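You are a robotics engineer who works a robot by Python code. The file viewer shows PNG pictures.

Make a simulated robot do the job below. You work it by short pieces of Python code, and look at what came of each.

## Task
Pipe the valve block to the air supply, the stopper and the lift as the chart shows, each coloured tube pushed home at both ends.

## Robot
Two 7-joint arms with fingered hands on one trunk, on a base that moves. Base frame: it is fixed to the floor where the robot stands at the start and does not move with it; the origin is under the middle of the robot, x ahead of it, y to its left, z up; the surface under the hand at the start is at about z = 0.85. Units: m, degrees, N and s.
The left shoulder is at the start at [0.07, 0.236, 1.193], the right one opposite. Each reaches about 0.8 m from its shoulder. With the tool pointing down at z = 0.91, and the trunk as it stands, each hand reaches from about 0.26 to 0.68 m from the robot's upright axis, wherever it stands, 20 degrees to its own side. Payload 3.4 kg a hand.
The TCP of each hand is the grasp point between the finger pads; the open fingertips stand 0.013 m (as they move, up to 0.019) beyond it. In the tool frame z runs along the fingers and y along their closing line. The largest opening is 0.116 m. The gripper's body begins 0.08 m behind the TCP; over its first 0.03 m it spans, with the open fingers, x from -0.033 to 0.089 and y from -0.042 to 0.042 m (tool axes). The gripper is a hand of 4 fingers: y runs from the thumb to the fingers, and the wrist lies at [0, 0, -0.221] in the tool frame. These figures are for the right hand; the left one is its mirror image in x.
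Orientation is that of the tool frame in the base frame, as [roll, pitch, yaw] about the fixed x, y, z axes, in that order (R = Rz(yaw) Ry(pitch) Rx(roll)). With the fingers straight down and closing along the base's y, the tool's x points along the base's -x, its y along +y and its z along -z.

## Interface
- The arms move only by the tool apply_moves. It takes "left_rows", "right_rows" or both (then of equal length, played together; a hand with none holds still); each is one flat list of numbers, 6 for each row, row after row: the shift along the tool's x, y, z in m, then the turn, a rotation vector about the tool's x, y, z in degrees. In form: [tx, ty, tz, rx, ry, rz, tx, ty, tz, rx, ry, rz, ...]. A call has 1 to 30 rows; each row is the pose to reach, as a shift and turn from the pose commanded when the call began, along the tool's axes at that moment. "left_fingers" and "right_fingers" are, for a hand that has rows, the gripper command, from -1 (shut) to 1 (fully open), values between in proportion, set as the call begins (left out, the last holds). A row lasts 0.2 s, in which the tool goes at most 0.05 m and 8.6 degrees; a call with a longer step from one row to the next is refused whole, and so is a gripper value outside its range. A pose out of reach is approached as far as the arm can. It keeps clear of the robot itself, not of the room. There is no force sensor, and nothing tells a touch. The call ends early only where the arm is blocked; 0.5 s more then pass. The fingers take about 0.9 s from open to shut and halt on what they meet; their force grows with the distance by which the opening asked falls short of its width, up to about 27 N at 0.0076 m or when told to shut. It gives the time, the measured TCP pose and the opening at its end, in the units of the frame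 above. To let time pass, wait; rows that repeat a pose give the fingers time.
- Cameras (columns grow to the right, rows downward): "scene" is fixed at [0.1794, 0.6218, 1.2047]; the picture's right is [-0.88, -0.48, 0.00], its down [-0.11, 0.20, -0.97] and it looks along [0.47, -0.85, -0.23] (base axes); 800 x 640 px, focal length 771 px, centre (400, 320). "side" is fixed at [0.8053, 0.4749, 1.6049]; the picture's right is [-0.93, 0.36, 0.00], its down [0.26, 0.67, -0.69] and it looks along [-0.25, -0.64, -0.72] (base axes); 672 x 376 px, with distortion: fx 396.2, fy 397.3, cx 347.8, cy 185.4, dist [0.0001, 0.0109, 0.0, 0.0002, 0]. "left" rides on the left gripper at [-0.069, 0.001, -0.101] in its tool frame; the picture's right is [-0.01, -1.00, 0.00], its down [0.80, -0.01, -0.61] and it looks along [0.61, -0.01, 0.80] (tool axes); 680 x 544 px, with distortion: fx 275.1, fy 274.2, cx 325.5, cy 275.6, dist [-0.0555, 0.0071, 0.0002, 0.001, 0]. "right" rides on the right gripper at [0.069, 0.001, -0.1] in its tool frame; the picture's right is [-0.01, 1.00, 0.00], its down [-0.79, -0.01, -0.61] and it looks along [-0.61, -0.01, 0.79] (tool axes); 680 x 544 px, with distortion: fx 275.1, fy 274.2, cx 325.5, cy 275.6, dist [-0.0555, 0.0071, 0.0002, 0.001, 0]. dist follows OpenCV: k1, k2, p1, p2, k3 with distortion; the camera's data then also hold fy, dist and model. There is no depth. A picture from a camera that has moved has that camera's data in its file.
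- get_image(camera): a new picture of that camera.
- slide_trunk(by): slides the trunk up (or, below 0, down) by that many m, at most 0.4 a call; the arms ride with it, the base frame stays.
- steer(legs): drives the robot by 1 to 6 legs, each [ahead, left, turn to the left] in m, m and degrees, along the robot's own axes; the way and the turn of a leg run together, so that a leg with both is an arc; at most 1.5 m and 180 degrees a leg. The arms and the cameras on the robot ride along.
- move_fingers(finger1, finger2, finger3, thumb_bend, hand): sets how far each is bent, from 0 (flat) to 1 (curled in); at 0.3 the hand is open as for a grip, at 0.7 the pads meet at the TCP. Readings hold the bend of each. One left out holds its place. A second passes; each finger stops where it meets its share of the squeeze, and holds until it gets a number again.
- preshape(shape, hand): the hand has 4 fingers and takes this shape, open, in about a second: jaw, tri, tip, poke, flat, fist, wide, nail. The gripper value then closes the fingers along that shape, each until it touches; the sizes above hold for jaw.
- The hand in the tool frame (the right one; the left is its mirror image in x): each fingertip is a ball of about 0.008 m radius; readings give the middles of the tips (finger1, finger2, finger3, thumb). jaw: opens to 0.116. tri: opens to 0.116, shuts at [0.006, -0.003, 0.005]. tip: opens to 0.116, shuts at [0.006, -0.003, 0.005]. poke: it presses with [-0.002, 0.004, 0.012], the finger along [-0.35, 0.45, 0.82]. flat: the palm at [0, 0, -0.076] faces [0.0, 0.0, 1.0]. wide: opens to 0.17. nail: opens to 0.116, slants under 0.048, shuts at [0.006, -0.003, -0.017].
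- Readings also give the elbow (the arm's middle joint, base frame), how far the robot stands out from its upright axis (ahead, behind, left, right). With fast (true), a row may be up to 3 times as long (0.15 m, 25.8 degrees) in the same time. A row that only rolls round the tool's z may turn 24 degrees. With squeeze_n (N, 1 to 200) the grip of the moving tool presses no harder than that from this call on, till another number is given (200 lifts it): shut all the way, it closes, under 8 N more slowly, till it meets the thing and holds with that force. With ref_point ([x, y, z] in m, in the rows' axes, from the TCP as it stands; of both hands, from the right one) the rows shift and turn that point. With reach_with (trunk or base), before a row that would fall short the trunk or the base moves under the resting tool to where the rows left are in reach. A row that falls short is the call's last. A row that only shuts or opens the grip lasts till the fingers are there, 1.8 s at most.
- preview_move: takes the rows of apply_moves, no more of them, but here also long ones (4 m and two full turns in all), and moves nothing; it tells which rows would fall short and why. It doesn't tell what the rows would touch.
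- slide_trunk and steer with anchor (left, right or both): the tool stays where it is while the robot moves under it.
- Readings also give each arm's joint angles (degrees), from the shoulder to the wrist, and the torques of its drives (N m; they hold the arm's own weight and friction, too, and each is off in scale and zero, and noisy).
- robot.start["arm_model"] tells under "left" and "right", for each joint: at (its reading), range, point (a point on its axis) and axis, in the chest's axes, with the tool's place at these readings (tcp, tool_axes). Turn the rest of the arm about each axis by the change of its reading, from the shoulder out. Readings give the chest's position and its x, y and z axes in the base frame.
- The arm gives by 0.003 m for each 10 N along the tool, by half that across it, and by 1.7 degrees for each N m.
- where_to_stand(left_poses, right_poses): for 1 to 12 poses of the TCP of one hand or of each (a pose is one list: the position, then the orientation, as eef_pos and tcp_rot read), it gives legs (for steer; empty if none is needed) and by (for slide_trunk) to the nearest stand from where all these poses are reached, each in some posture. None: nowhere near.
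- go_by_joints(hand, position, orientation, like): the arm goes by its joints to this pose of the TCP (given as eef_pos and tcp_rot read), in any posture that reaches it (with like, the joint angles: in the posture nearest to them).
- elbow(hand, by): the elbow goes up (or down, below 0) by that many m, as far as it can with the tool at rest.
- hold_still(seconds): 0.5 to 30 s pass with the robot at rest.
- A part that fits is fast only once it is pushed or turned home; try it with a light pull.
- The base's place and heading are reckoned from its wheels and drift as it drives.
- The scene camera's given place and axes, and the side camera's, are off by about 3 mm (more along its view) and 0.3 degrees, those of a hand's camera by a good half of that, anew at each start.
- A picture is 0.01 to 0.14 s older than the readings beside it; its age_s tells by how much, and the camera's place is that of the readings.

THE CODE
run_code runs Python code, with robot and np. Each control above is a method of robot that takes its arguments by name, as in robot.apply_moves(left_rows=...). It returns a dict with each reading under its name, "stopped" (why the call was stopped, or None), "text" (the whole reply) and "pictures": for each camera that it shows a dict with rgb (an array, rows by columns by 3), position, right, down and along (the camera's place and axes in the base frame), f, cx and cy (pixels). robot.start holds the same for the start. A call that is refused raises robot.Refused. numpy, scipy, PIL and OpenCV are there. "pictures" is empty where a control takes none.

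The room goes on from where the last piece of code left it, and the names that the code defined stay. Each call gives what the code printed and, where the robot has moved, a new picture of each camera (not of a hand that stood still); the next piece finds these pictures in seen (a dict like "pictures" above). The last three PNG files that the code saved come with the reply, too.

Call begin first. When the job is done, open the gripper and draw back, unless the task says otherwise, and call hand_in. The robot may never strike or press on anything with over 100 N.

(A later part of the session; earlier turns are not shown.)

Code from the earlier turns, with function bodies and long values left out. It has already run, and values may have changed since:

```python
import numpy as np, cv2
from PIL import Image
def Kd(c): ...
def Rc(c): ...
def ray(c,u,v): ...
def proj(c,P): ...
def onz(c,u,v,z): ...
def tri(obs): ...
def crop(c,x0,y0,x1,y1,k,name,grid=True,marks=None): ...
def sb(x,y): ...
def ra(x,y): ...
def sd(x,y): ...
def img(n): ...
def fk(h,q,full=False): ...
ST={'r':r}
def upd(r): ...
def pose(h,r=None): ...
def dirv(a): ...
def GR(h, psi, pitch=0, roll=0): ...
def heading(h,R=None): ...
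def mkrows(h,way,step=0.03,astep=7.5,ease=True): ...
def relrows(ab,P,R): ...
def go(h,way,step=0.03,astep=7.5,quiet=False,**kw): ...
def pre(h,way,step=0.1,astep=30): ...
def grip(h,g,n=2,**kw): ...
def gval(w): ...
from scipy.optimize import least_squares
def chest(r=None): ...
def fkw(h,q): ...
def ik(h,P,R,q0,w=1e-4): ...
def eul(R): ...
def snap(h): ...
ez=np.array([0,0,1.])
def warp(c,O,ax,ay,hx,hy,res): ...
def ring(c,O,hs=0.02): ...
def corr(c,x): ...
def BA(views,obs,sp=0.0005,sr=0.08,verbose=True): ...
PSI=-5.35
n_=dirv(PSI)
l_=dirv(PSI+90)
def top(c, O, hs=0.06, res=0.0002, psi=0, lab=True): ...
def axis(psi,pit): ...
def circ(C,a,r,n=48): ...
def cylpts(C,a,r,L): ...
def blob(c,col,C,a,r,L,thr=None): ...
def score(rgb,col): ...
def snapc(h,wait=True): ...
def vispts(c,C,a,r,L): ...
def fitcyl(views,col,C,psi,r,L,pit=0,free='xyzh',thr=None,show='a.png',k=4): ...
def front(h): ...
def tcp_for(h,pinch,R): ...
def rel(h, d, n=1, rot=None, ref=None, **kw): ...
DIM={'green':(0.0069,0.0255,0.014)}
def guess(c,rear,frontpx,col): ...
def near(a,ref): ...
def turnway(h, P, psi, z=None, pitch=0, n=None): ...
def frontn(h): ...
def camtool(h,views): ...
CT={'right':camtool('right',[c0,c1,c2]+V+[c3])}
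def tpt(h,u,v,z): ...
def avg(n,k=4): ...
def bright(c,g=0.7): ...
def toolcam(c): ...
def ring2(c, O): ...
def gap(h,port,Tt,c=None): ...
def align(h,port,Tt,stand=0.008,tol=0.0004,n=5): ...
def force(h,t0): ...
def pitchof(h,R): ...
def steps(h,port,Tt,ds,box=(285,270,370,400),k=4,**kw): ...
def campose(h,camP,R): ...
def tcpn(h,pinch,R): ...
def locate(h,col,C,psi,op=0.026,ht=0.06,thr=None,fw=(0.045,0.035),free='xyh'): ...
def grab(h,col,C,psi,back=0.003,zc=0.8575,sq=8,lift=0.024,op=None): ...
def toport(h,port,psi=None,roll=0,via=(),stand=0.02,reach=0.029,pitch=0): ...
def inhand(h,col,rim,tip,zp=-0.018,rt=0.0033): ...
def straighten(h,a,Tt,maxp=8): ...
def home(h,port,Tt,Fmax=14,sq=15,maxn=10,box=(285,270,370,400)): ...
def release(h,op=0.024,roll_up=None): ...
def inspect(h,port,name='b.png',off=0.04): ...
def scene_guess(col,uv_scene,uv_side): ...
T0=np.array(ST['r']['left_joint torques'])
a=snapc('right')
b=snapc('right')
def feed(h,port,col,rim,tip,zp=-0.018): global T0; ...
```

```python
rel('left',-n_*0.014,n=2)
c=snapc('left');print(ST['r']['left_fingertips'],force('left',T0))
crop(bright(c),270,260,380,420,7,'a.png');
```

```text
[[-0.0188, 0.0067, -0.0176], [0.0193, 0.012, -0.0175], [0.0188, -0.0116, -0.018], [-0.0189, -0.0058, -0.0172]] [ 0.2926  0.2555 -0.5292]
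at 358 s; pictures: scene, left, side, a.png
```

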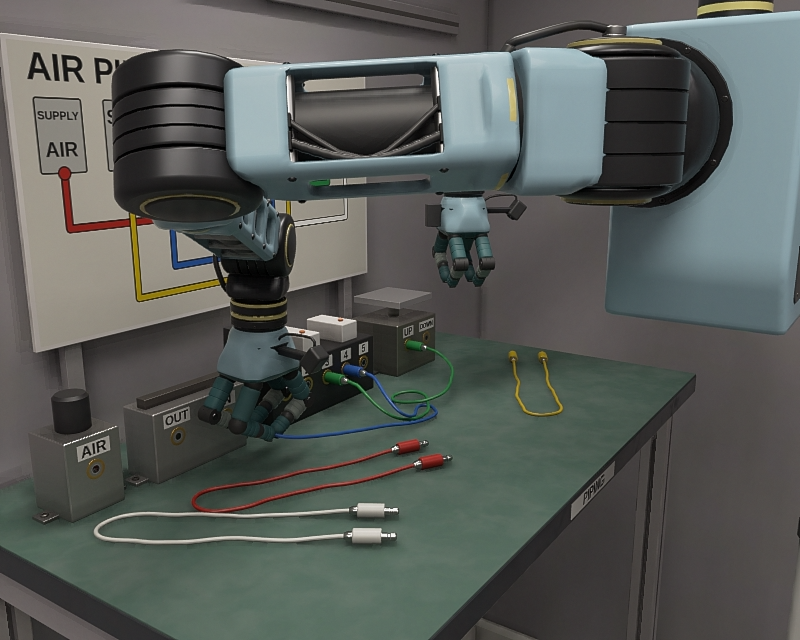

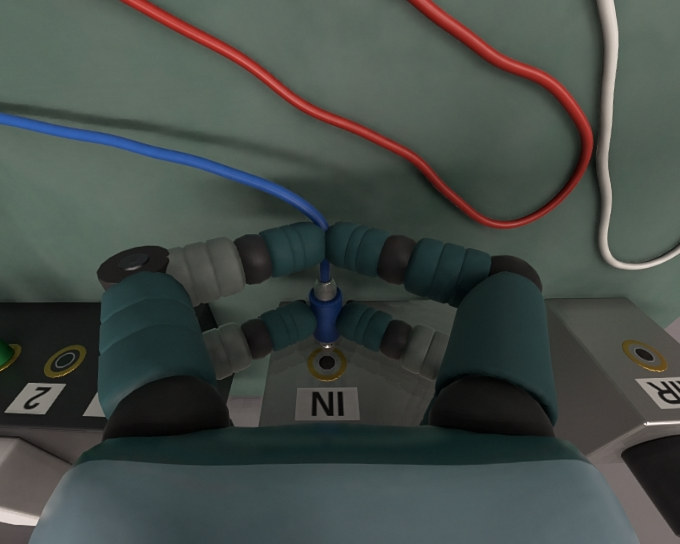

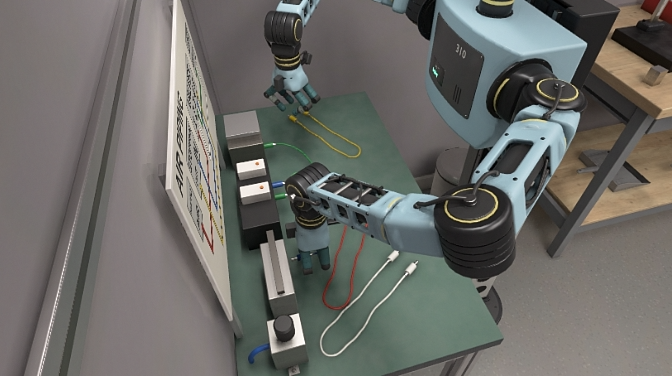

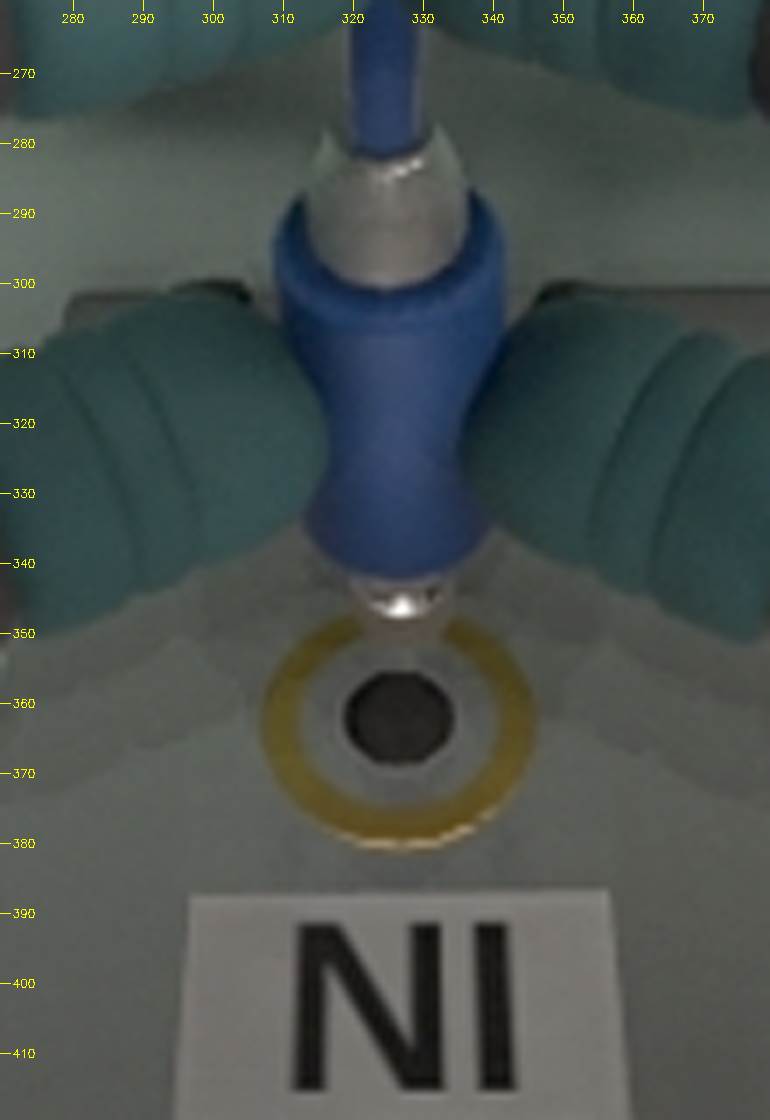

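```python
def geo(h,x,rt=0.0033):
    # x: pinch ahead of rear, side offset, pitch, side slope, height at the pinch
    r_,L,Lt=DIM['green'];sg=-1 if h=='right' else 1
    a=np.array([sg*np.cos(x[2]),x[3],-np.sin(x[2])]);a/=np.linalg.norm(a);up=np.array([-sg*np.sin(x[2]),0,-np.cos(x[2])])
    rear=np.array([sg*0.019,x[1],x[4]])-a*x[0]
    return rear+up*(r_-0.0003),rear+a*(L+Lt-rt),a,rear+a*(L-0.0006)+up*(r_-0.0003)
def solve(h,rim,tip,s0=None,z0=-0.017,ss=0.0004,sz=0.001):
    def f(x):
        A,B,_,_=geo(h,x);e=(proj(CT[h],[A,B])-[rim,tip]).ravel()/0.4
        return np.r_[e,0 if s0 is None else (x[0]-s0)/ss,(x[4]-z0)/sz]
    o=least_squares(f,[0.012,0,0,0,z0],x_scale=[1e-3,1e-3,.02,.02,1e-3]);x=o.x;A,B,a,F=geo(h,x)
    print('s %.1f z %.1f pitch %.1f side %.1f tip'%(x[0]*1e3,x[4]*1e3,np.degrees(x[2]),np.degrees(x[3])),B,'front px',proj(CT[h],F)[0]);return x
x0=solve('left',(325,309),(326.6,353.5),z0=-0.0165,sz=1e-5)
x1=solve('left',(325.4,308.8),(326.6,350.3),s0=x0[0],z0=-0.016)
x2=solve('left',(325.2,306.8),(326.8,345.3),s0=x0[0],z0=-0.015)
def edges(c,col):
    # body front edge (row, column) and waist from the colour mask
    sub=cv2.resize(np.ascontiguousarray(c['rgb'][320:375,300:352]),None,fx=4,fy=4,interpolation=cv2.INTER_CUBIC)
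    s_,t=score(sub,col);return s_
gap('left','IN',geo('left',x2)[1],c);
```

```text
s 12.1 z -16.5 pitch 0.2 side -1.7 tip [ 0.0436 -0.0014 -0.0166] front px [326.2048 349.8483]
s 12.1 z -15.7 pitch -2.2 side -1.5 tip [ 0.0436 -0.0014 -0.0147] front px [326.3084 347.6169]
s 12.2 z -13.8 pitch -4.7 side -1.8 tip [ 0.0434 -0.0015 -0.0118] front px [326.4026 343.4984]
IN: port-tipball n 8.5 l -0.2 z 4.9 | ring vs map l -0.1 z -0.6 (score 0.97) head -6.8
at 358 s; pictures: none, as the robot has not moved
```

```python
Tt=geo('left',x2)[1];a=geo('left',x2)[2]
R=pose('left')[1];aw=R@a;ax=np.cross(aw,n_)
rel('left',ez*0.0047+n_*0.002,rot=np.degrees(ax),ref=Tt)
def creep(h,port,Tt,ss,Flim=5):
    T=[];d,c,_=gap(h,port,Tt);T.append(crop(bright(c),285,270,370,400,4,None))
    for s_ in ss:
        cor=(d-n_*(d@n_))*0.55
        rel(h,n_*s_+np.clip(cor,-0.0012,0.0012));d,c,_=gap(h,port,Tt);f=force(h,T0);print('   F',f.round(1),ST['r'][h+'_fingertips'][1:3])
        T.append(crop(bright(c),285,270,370,400,4,None))
        if f[0]>Flim: break
    Image.fromarray(np.hstack(T)).save('a.png')
creep('left','IN',Tt,[0.003,0.003,0.003])
```

```text
IN: port-tipball n 4.5 l 0.3 z 1.0 | ring vs map l 1.0 z 1.8 (score 0.95) head -7.2
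IN: port-tipball n 2.1 l 0.1 z -0.0 | ring vs map l 0.0 z -0.9 (score 0.95) head -7.3
   F [ 0.4  0.4 -0.3] [[0.0193, 0.012, -0.0175], [0.0188, -0.0116, -0.018]]
IN: port-tipball n -1.2 l 0.1 z 0.6 | ring vs map l 1.0 z -0.3 (score 0.95) head -7.3
   F [0.5 0.  0.4] [[0.0193, 0.012, -0.0175], [0.0188, -0.0116, -0.018]]
IN: port-tipball n -3.0 l -0.4 z -0.1 | ring vs map l 0.2 z 0.2 (score 0.93) head -7.1
   F [2.8 0.2 0.2] [[0.0193, 0.012, -0.0175], [0.0188, -0.0116, -0.018]]
at 362 s; pictures: scene, left, side, a.png
```

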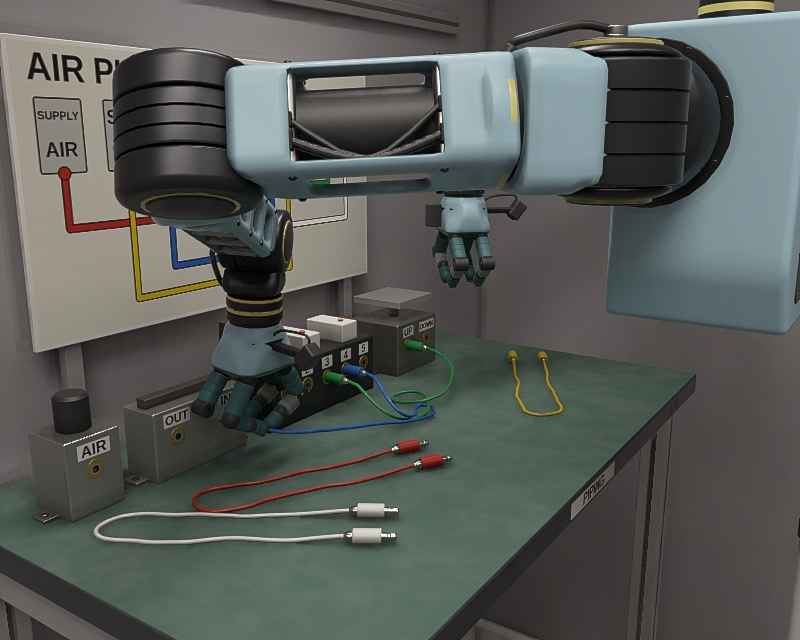

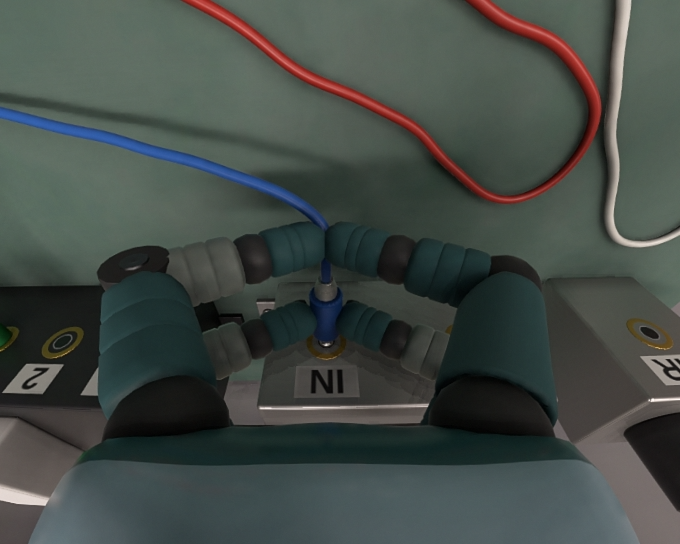

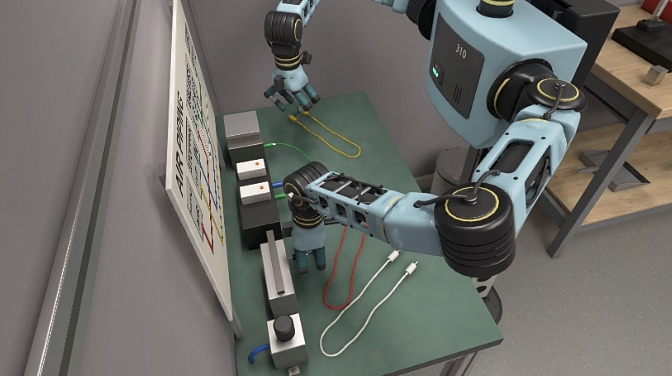

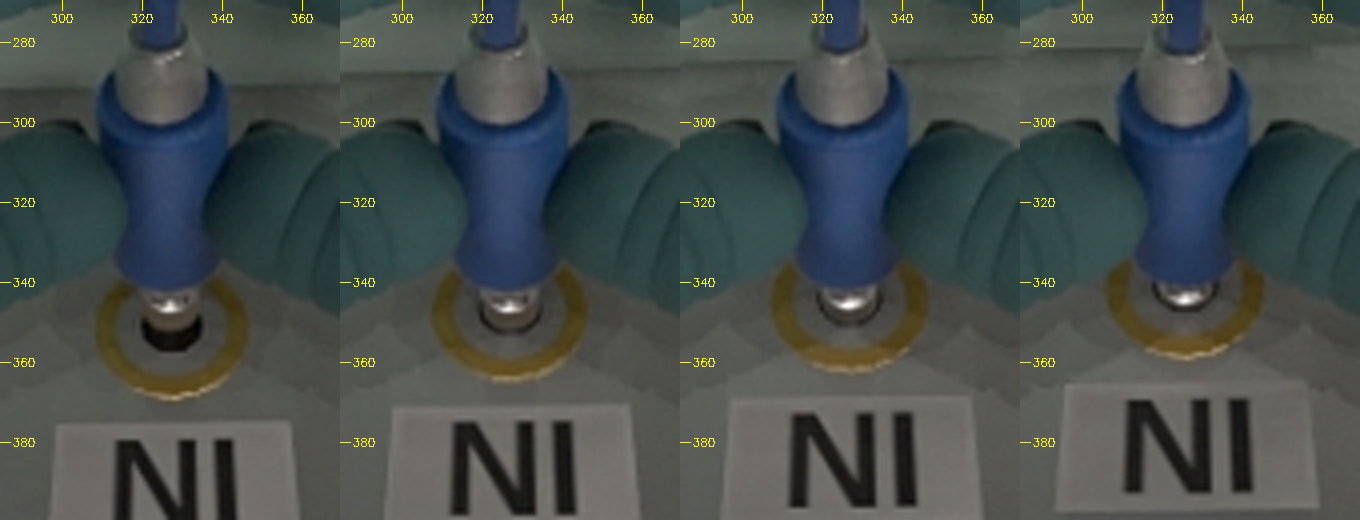

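```python
home('left','IN',Tt,sq=11)
```

```text
depth 5.9 F [3.1 0.4 1. ] [[0.0195, 0.0112, -0.0175], [0.0179, -0.0106, -0.0175]]
depth 5.8 F [7.8 0.3 0.5] [[0.0195, 0.0112, -0.0175], [0.0179, -0.0106, -0.0175]]
depth 7.4 F [10.6  0.1  1.2] [[0.0195, 0.0112, -0.0175], [0.0179, -0.0106, -0.0175]]
depth 12.4 F [8.1 0.5 1.5] [[0.0195, 0.0112, -0.0175], [0.0179, -0.0106, -0.0175]]
depth 14.7 F [12.5  0.1  1.5] [[0.0195, 0.0112, -0.0175], [0.0179, -0.0106, -0.0175]]
depth 16.1 F [15.  -0.  -2.4] [[0.0192, 0.0107, -0.0192], [0.0187, -0.0105, -0.0189]]
unloaded depth 14.2 [ 1.5  0.4 -2.7]
at 371 s; pictures: scene, left, side, a.png
```

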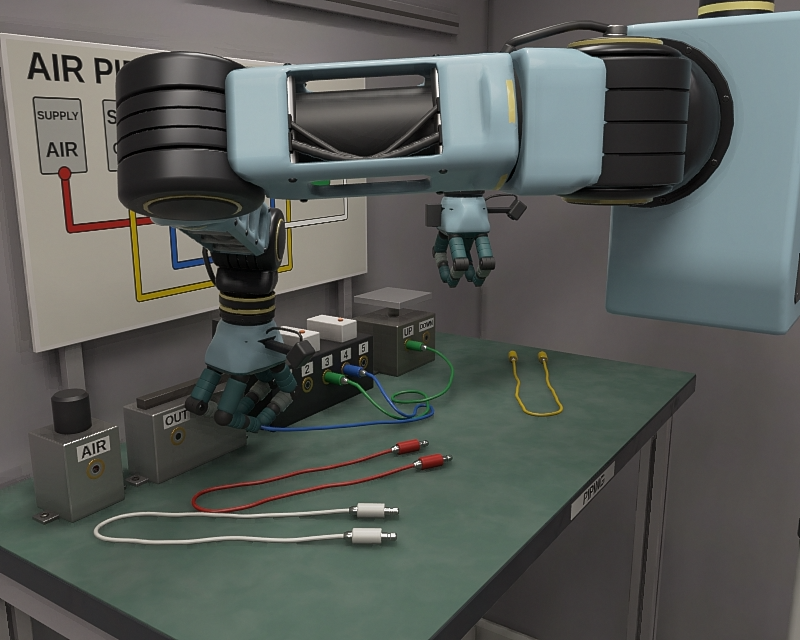

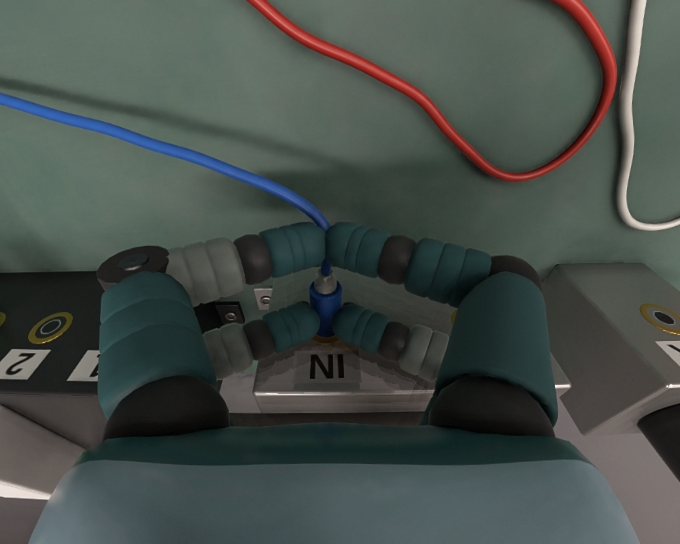

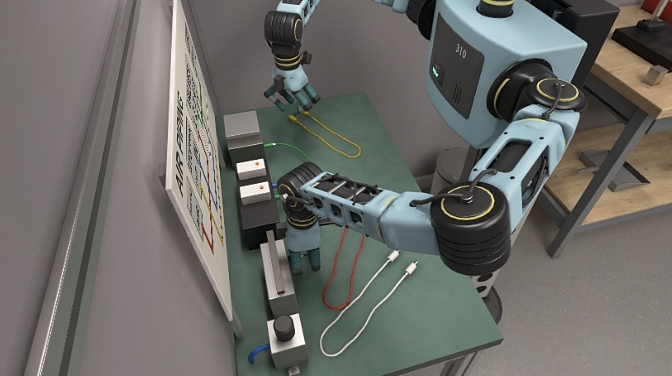

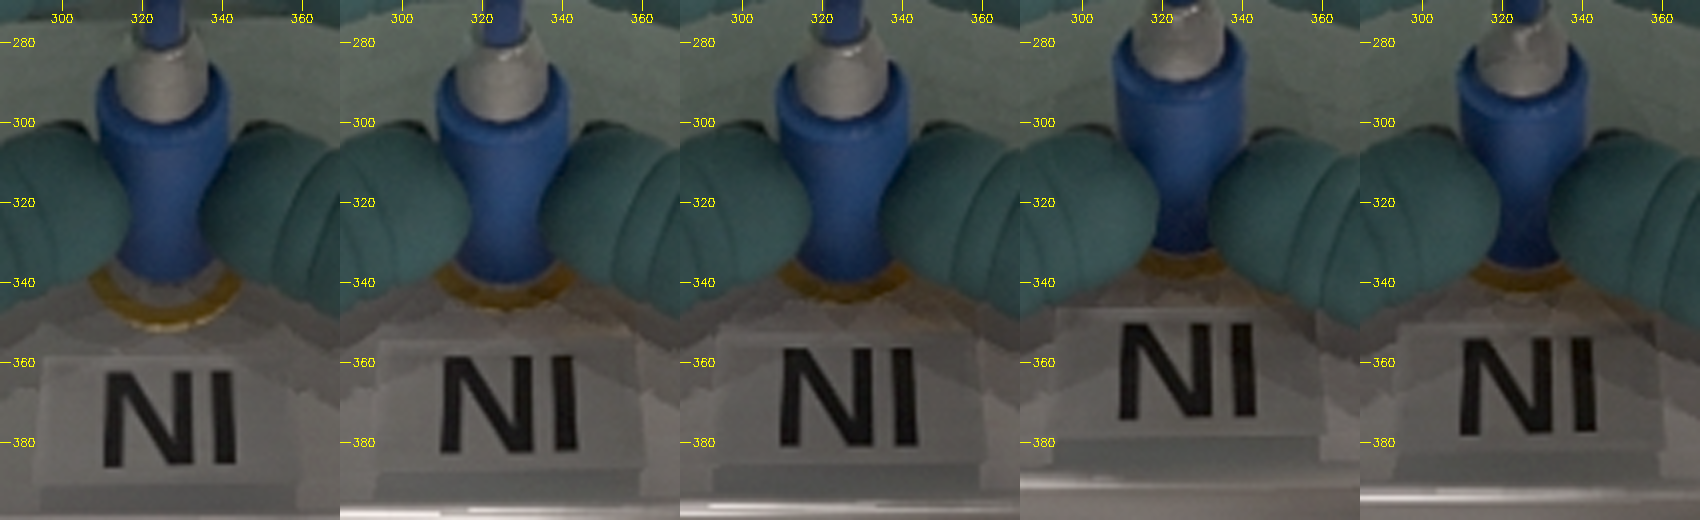

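```python
release('left');inspect('left','IN');
```

```text
at 376 s; pictures: scene, left, side, b.png
```

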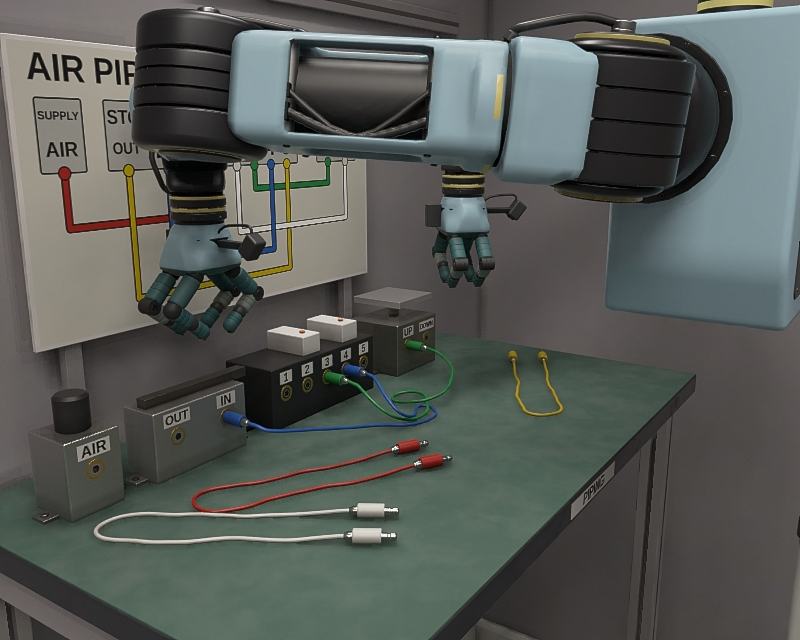

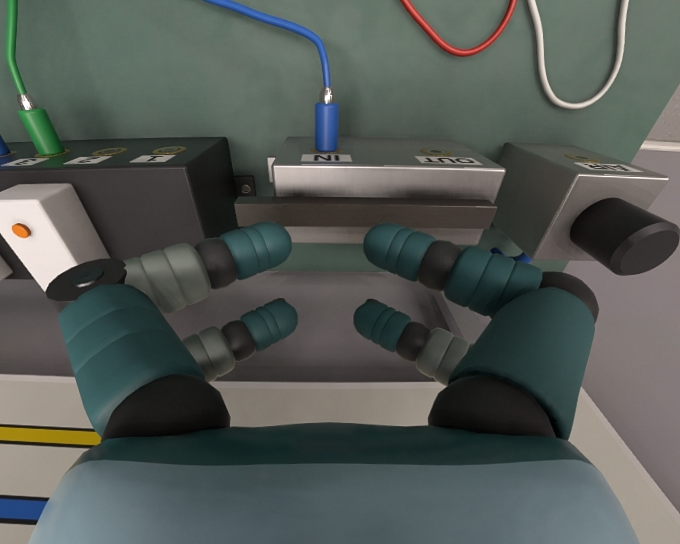

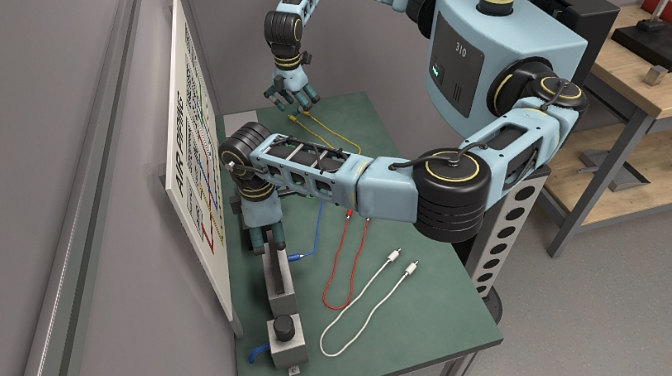

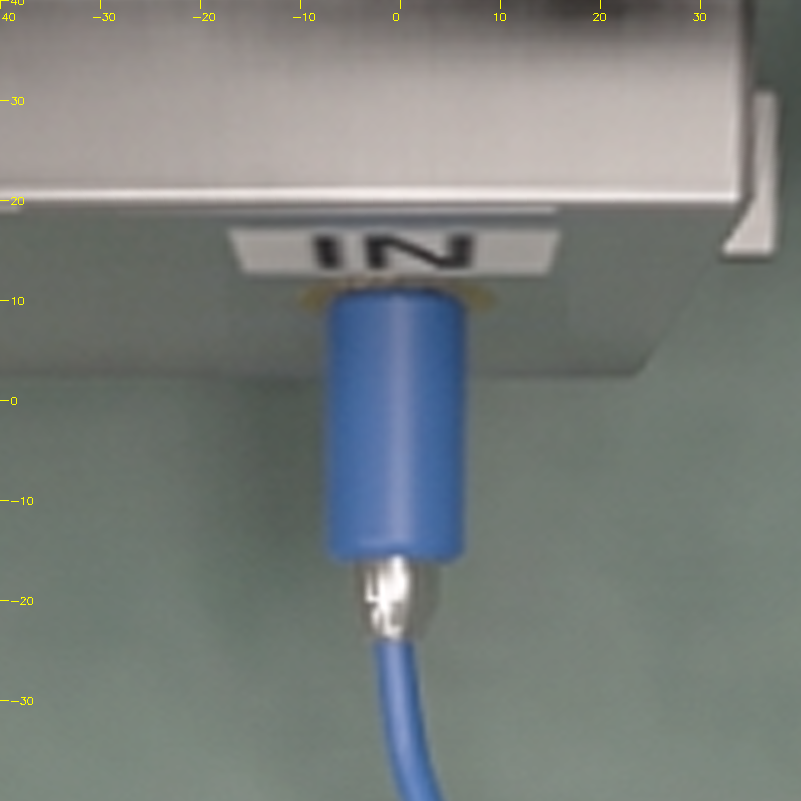

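```python
go('left',[([0.68,0.0,0.99],None)],quiet=True)
go('left',turnway('left',[0.58,0.05,0.96],-100),quiet=True)
a=img('side');print(onz(a,393,256,0.858),onz(a,399,249,0.858),onz(a,411,268,0.858))
C,psi=locate('left','white',np.array([0.532,0.045,0.858]),-145)
print(ST['r']['left_joint angles'])
```

```text
[0.5315 0.0476 0.858 ] [0.5107 0.0356 0.858 ] [0.5083 0.0895 0.858 ]
left at [0.5174 0.0306 0.9078] err mm [6.698 0.513 5.8  ] deg 4.02 q [88.6, 66.3, -111.7, 144.1, 71.0, -77.1, -145.0]
fit C [0.531  0.0491 0.8578] head -153.3 pitch 0.0 r 6.80 L 26.0 rms 1.70
left at [0.5192 0.0386 0.9009] err mm [ 2.4566 -3.3149 -1.1   ] deg 2.86 q [88.4, 68.1, -112.8, 144.2, 69.6, -76.6, -155.8]
fit C [0.5312 0.0485 0.8578] head -151.4 pitch 0.0 r 6.80 L 26.0 rms 1.81
fit C [0.5311 0.0487 0.8578] head -152.2 pitch 0.0 r 6.80 L 26.0 rms 1.86
[88.4, 68.1, -112.8, 144.2, 69.5, -76.6, -155.8]
at 386 s; pictures: scene, left, side, f.png
```

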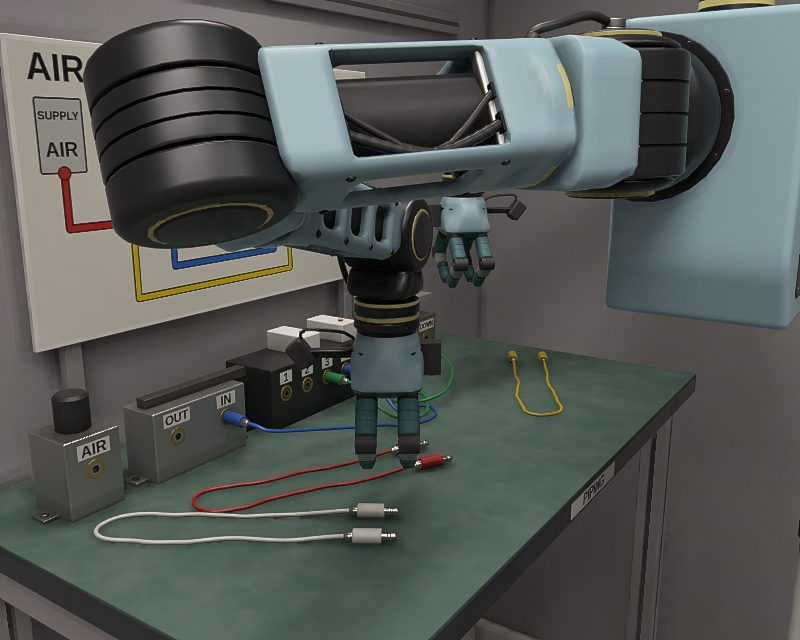

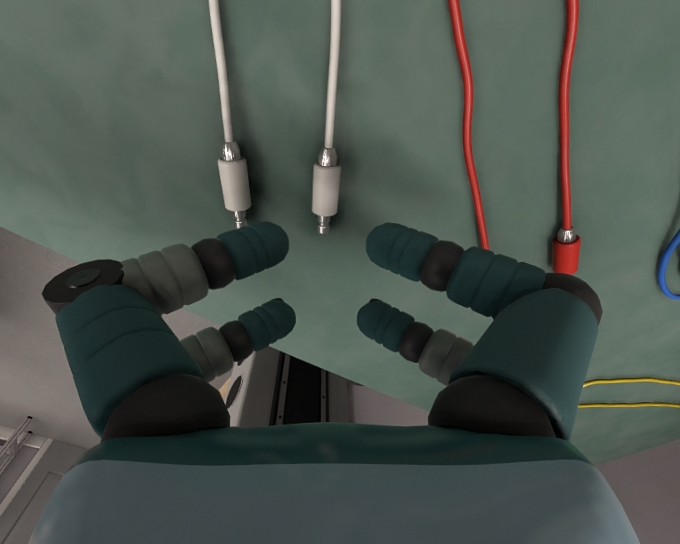

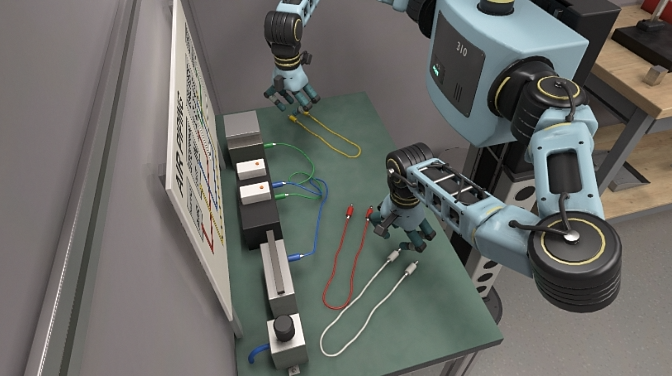

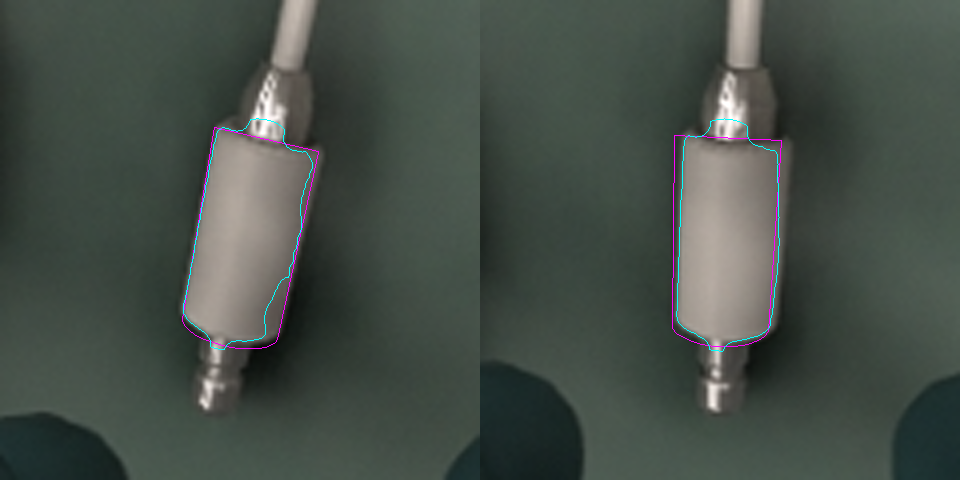

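```python
R=GR('left',psi)
go('left',(tcpn('left',np.r_[C[:2],0.90]-dirv(psi)*0.0035,R),R))
c0,c1=grab('left','white',C,psi,back=0.0045,op=0.023,zc=0.8585,sq=6)
print(ST['r']['left_joint angles'])
```

```text
left at [0.5504 0.0612 0.8834] err mm [-0.6092  1.9842  1.4   ] deg 0.22 q [87.3, 70.1, -113.6, 137.2, 69.5, -73.5, -166.0]
down [0.5513 0.0603 0.8419] [-1.3  0.6 -3.9]
[[-0.0187, 0.0103, -0.0171], [0.019, 0.0136, -0.0169], [0.0186, -0.0125, -0.0171], [-0.019, -0.0098, -0.0172]]
[[-0.0193, 0.0075, -0.0176], [0.0188, 0.0121, -0.0177], [0.0184, -0.0138, -0.0182], [-0.0179, -0.0063, -0.0163]]
[88.3, 68.1, -117.9, 135.4, 67.6, -70.5, -164.9]
at 393 s; pictures: scene, left, side, a.png
```

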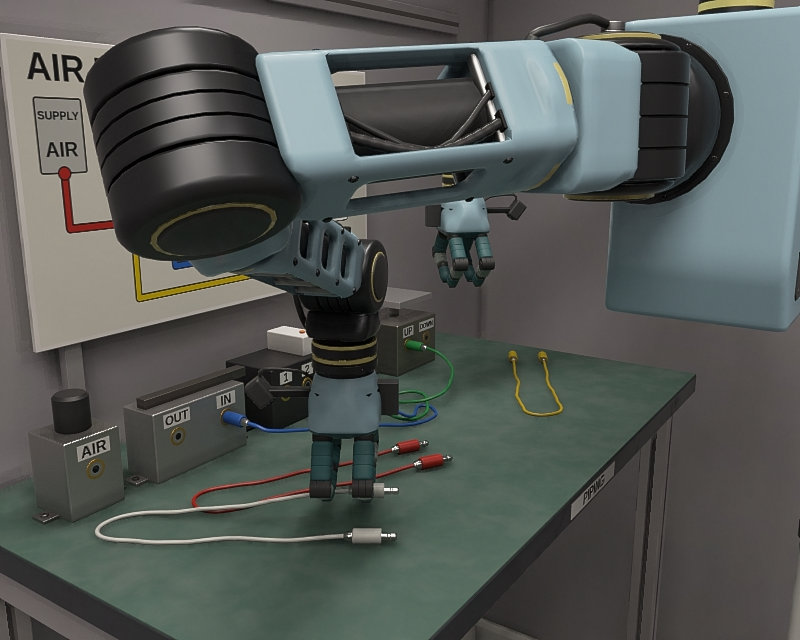

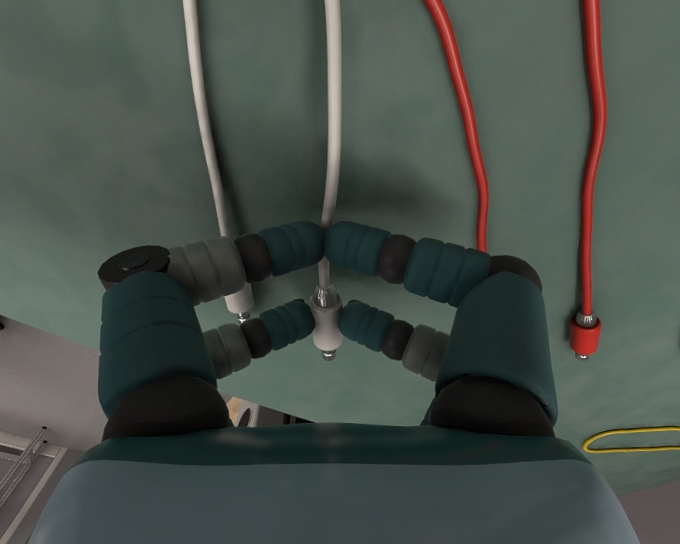

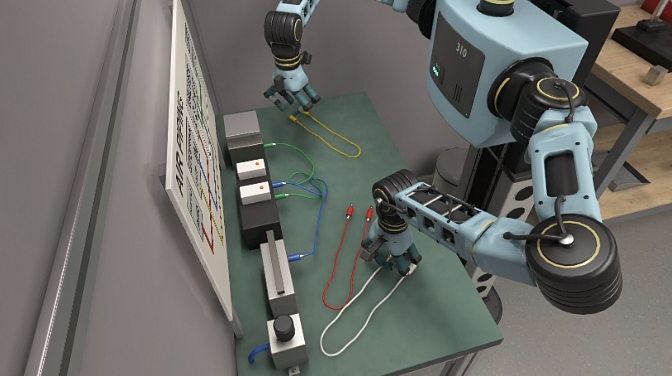

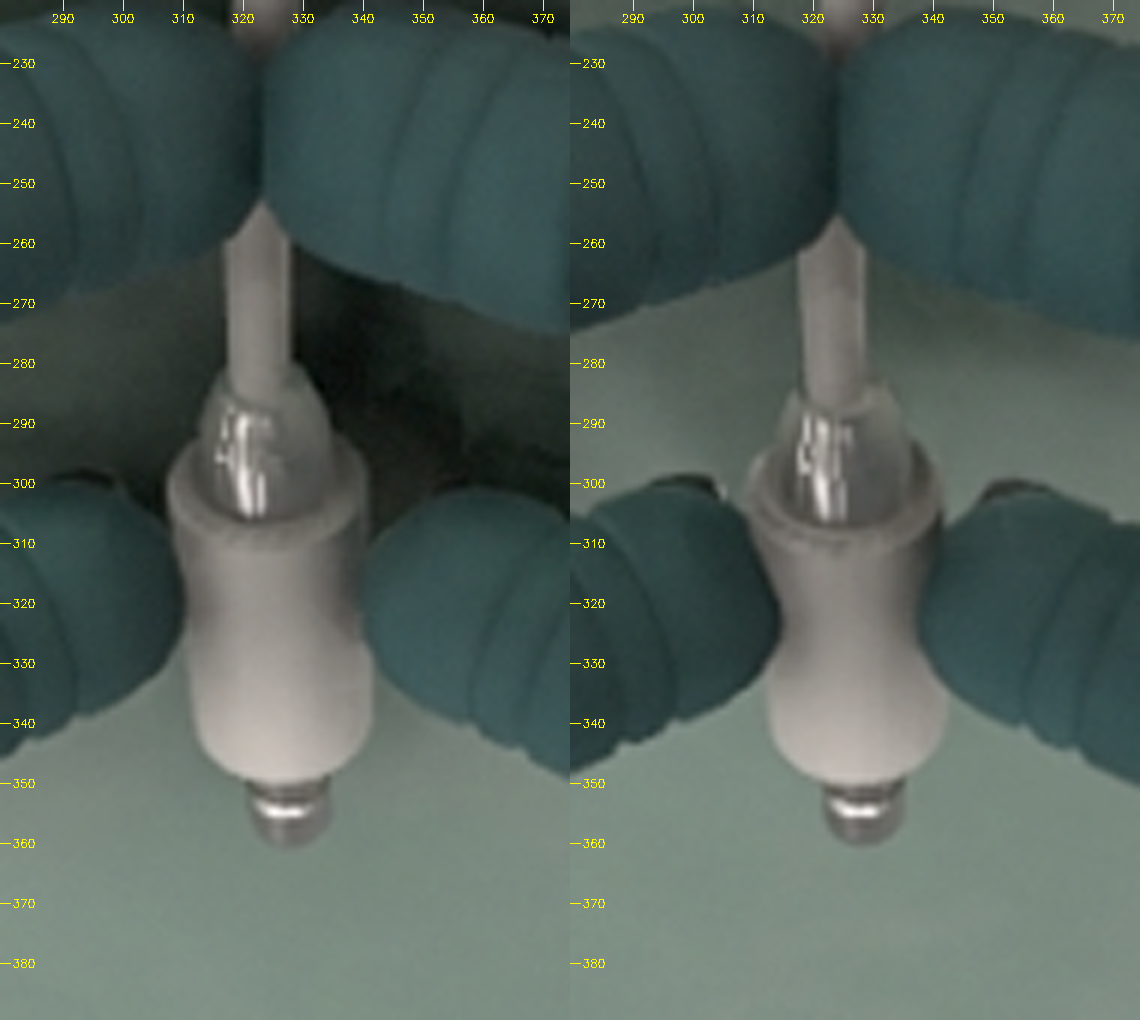

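```python
x0=solve('left',(324.3,311.3),(327.7,354.3),z0=-0.0162,sz=1e-5)
c=toport('left','V2',roll=-14,via=[([0.56,0.03,0.92],-125),([0.59,-0.08,0.925],-60)],reach=0.030,stand=0.012)
```

```text
s 10.7 z -16.2 pitch -0.3 side -3.0 tip [ 0.045 -0.002 -0.016] front px [326.8514 351.0487]
left at [ 0.6811 -0.1442  0.8769] err mm [ 1.6436  0.4264 -1.8751] deg 0.32 q [76.6, 30.1, -95.0, 94.8, 83.2, -66.6, -24.9]
[[-0.0193, 0.0075, -0.0176], [0.0188, 0.0121, -0.0177], [0.0188, -0.0119, -0.0177], [-0.0179, -0.0063, -0.0163]]
at 404 s; pictures: scene, left, side, a.png
```

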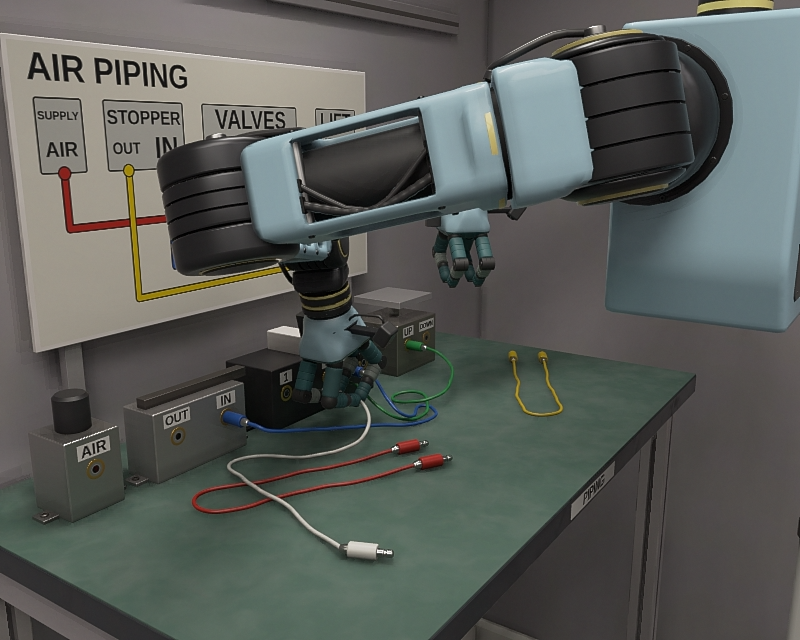

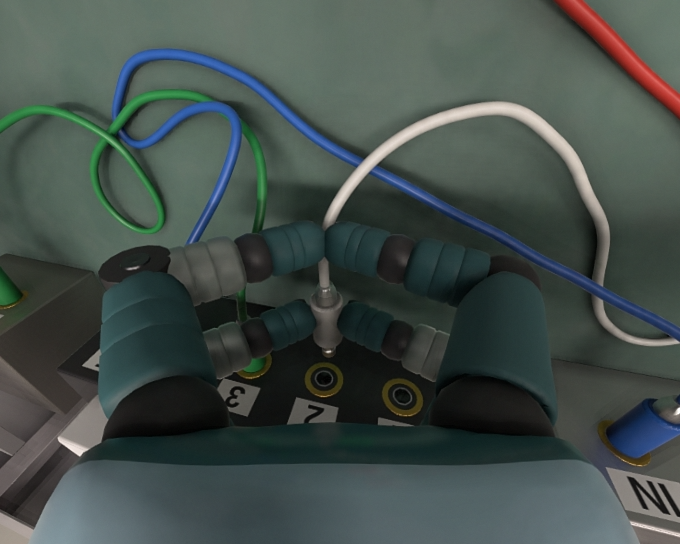

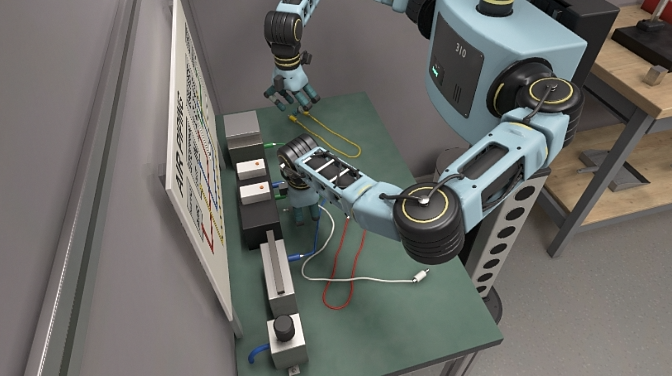

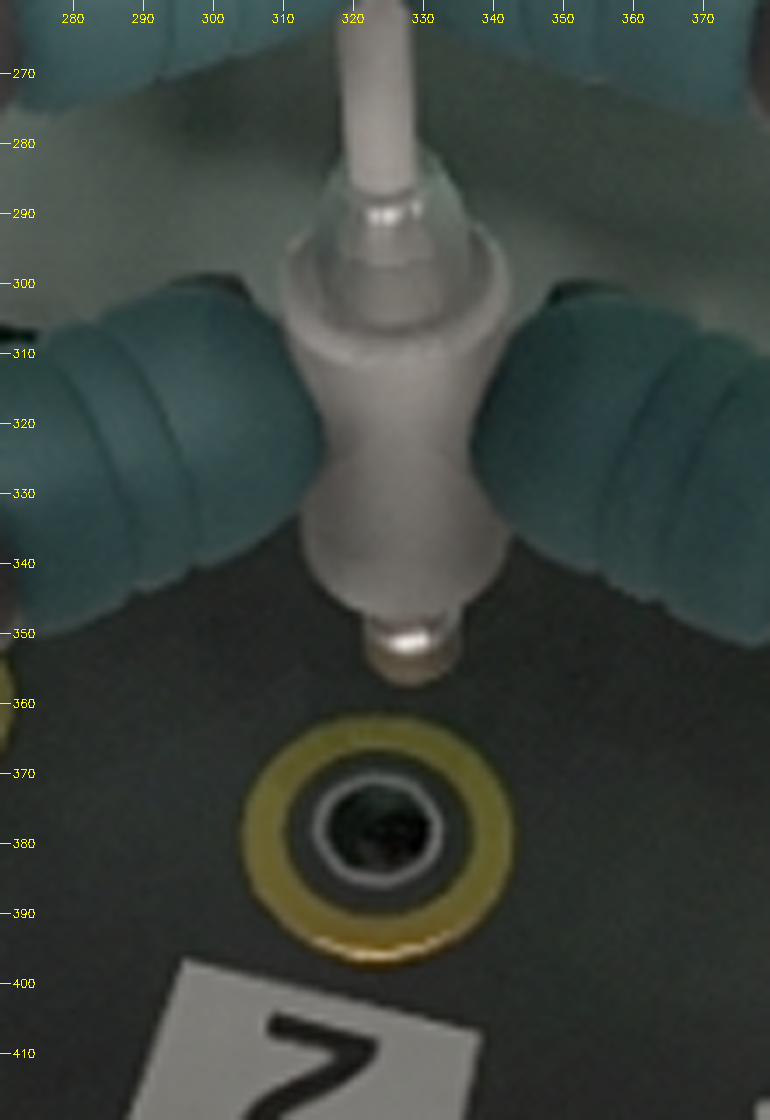

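```python
def aim(h,port,x,c,stand=0.007,n=2):
    global T0
    _,Tt,a,_=geo(h,x);d,_,_=gap(h,port,Tt,c)
    R=pose(h)[1];ax=np.degrees(np.cross(R@a,n_));print('turn',ax)
    dd=d-n_*stand
    rel(h,dd,n=max(int(np.linalg.norm(dd)/0.008),int(np.linalg.norm(ax)/4))+1,rot=ax,ref=Tt)
    for i in range(n):
        d,c,_=gap(h,port,Tt)
        if i==n-1 or (abs(d@l_)<0.0007 and abs(d[2])<0.0007): break
        rel(h,(d-n_*stand)*0.7)
    T0=np.array(ST['r'][h+'_joint torques'])
    A,B,_,F=geo(h,x)
    crop(bright(c),285,275,370,390,9,'a.png',marks=proj(CT[h],[A,B,F]))
    return Tt,c
x1=solve('left',(326.2,311.5),(328.5,350.7),s0=x0[0],z0=-0.0155)
Tt,c=aim('left','V2',x1,c)
```

```text
s 10.7 z -15.4 pitch -3.3 side -2.5 tip [ 0.0449 -0.0024 -0.0139] front px [327.9639 348.6655]
V2: port-tipball n 15.2 l -0.8 z 6.8 | ring vs map l 1.2 z 0.4 (score 0.97) head -5.4
turn [-0.3869 -4.1313 -1.5701]
V2: port-tipball n 7.2 l 0.9 z -1.1 | ring vs map l 0.3 z 1.1 (score 0.96) head -7.0
V2: port-tipball n 7.4 l 0.4 z -0.9 | ring vs map l 0.6 z -0.0 (score 0.96) head -7.1
at 411 s; pictures: scene, left, side, a.png
```

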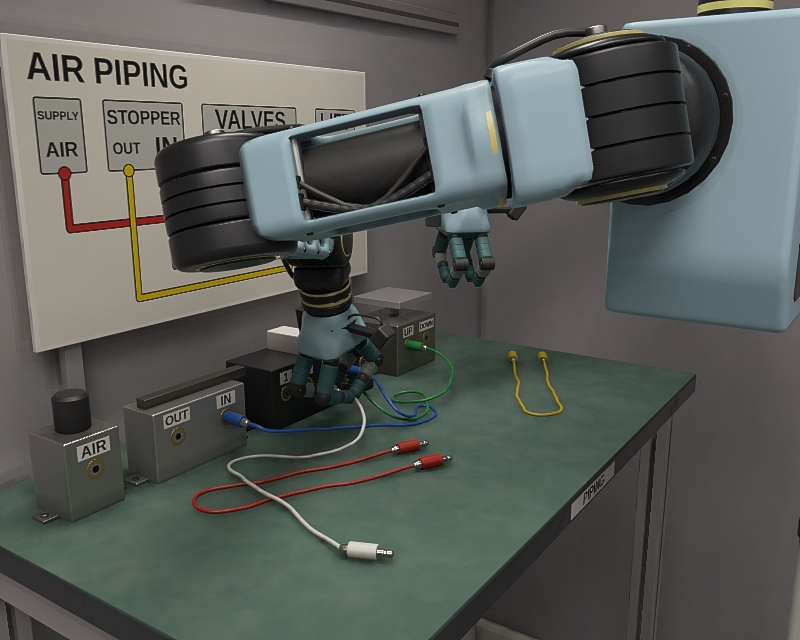

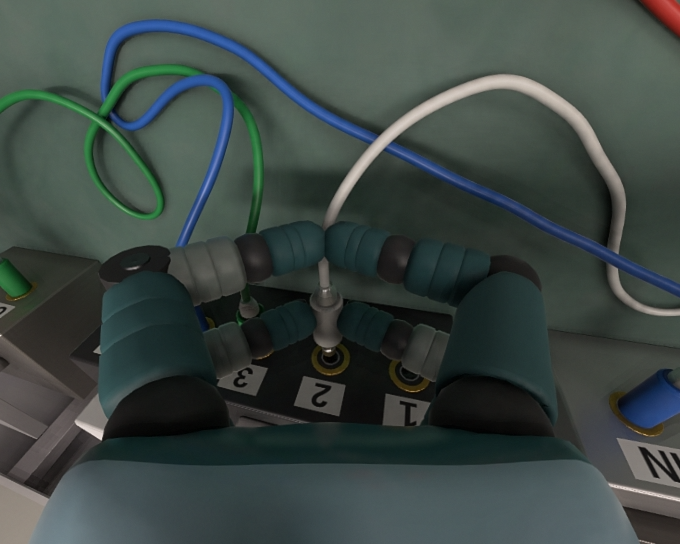

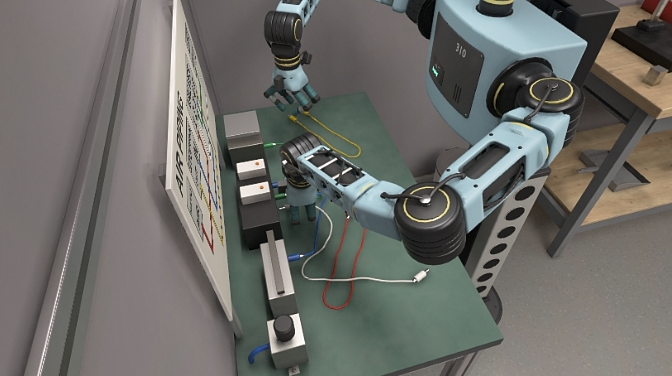

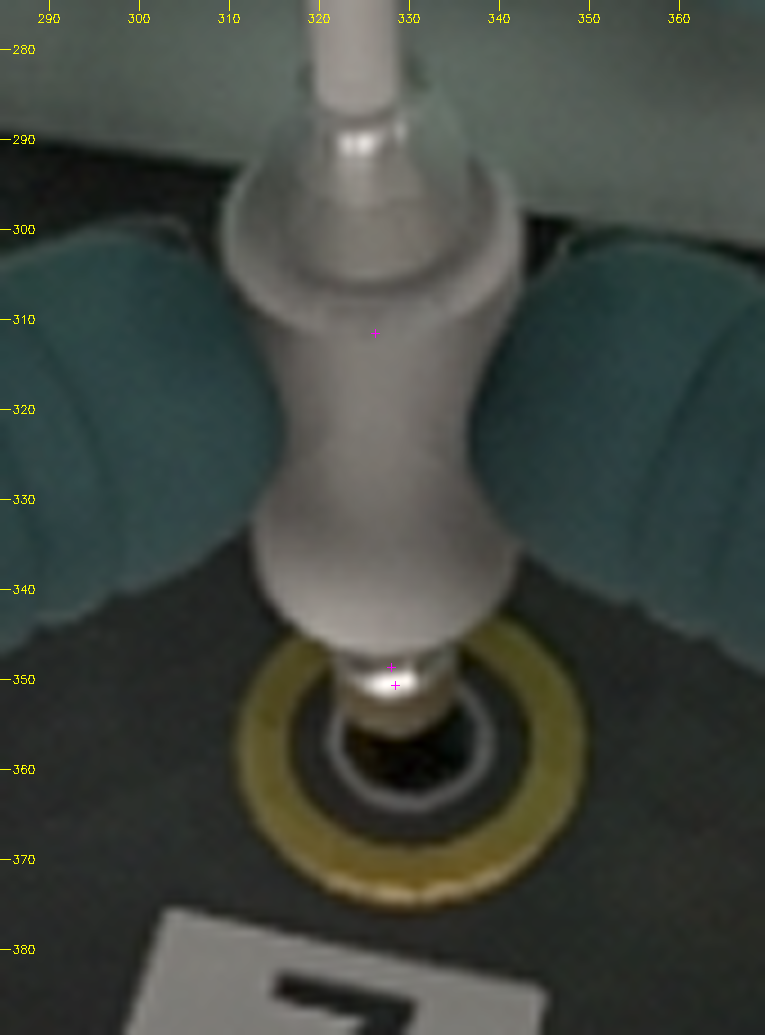

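```python
x2=solve('left',(326,311),(328.5,349.6),s0=x0[0],z0=-0.015);Tt=geo('left',x2)[1]
creep('left','V2',Tt,[0.003,0.003,0.003,0.003])
```

```text
s 10.7 z -15.0 pitch -3.9 side -2.6 tip [ 0.0449 -0.0024 -0.0132] front px [327.9094 347.7205]
V2: port-tipball n 7.4 l 0.5 z -0.2 | ring vs map l 0.5 z -0.1 (score 0.96) head -7.1
V2: port-tipball n 5.8 l 0.2 z 0.2 | ring vs map l 0.4 z 0.0 (score 0.96) head -7.0
   F [0.  0.  0.1] [[0.0188, 0.0121, -0.0177], [0.0188, -0.0119, -0.0177]]
V2: port-tipball n 0.3 l -0.4 z 1.3 | ring vs map l 1.6 z 0.8 (score 0.94) head -7.0
   F [1.  0.  0.2] [[0.0188, 0.0121, -0.0177], [0.0188, -0.0119, -0.0177]]
V2: port-tipball n -1.2 l -0.2 z -0.6 | ring vs map l 0.4 z 0.6 (score 0.94) head -7.0
   F [3.5 0.3 0.5] [[0.0188, 0.0121, -0.0177], [0.0188, -0.0119, -0.0177]]
V2: port-tipball n -3.7 l -0.3 z -0.4 | ring vs map l 0.9 z 0.0 (score 0.90) head -7.0
   F [ 3.5  0.1 -0.1] [[0.0188, 0.0121, -0.0177], [0.0188, -0.0119, -0.0177]]
at 420 s; pictures: scene, left, side, a.png
```

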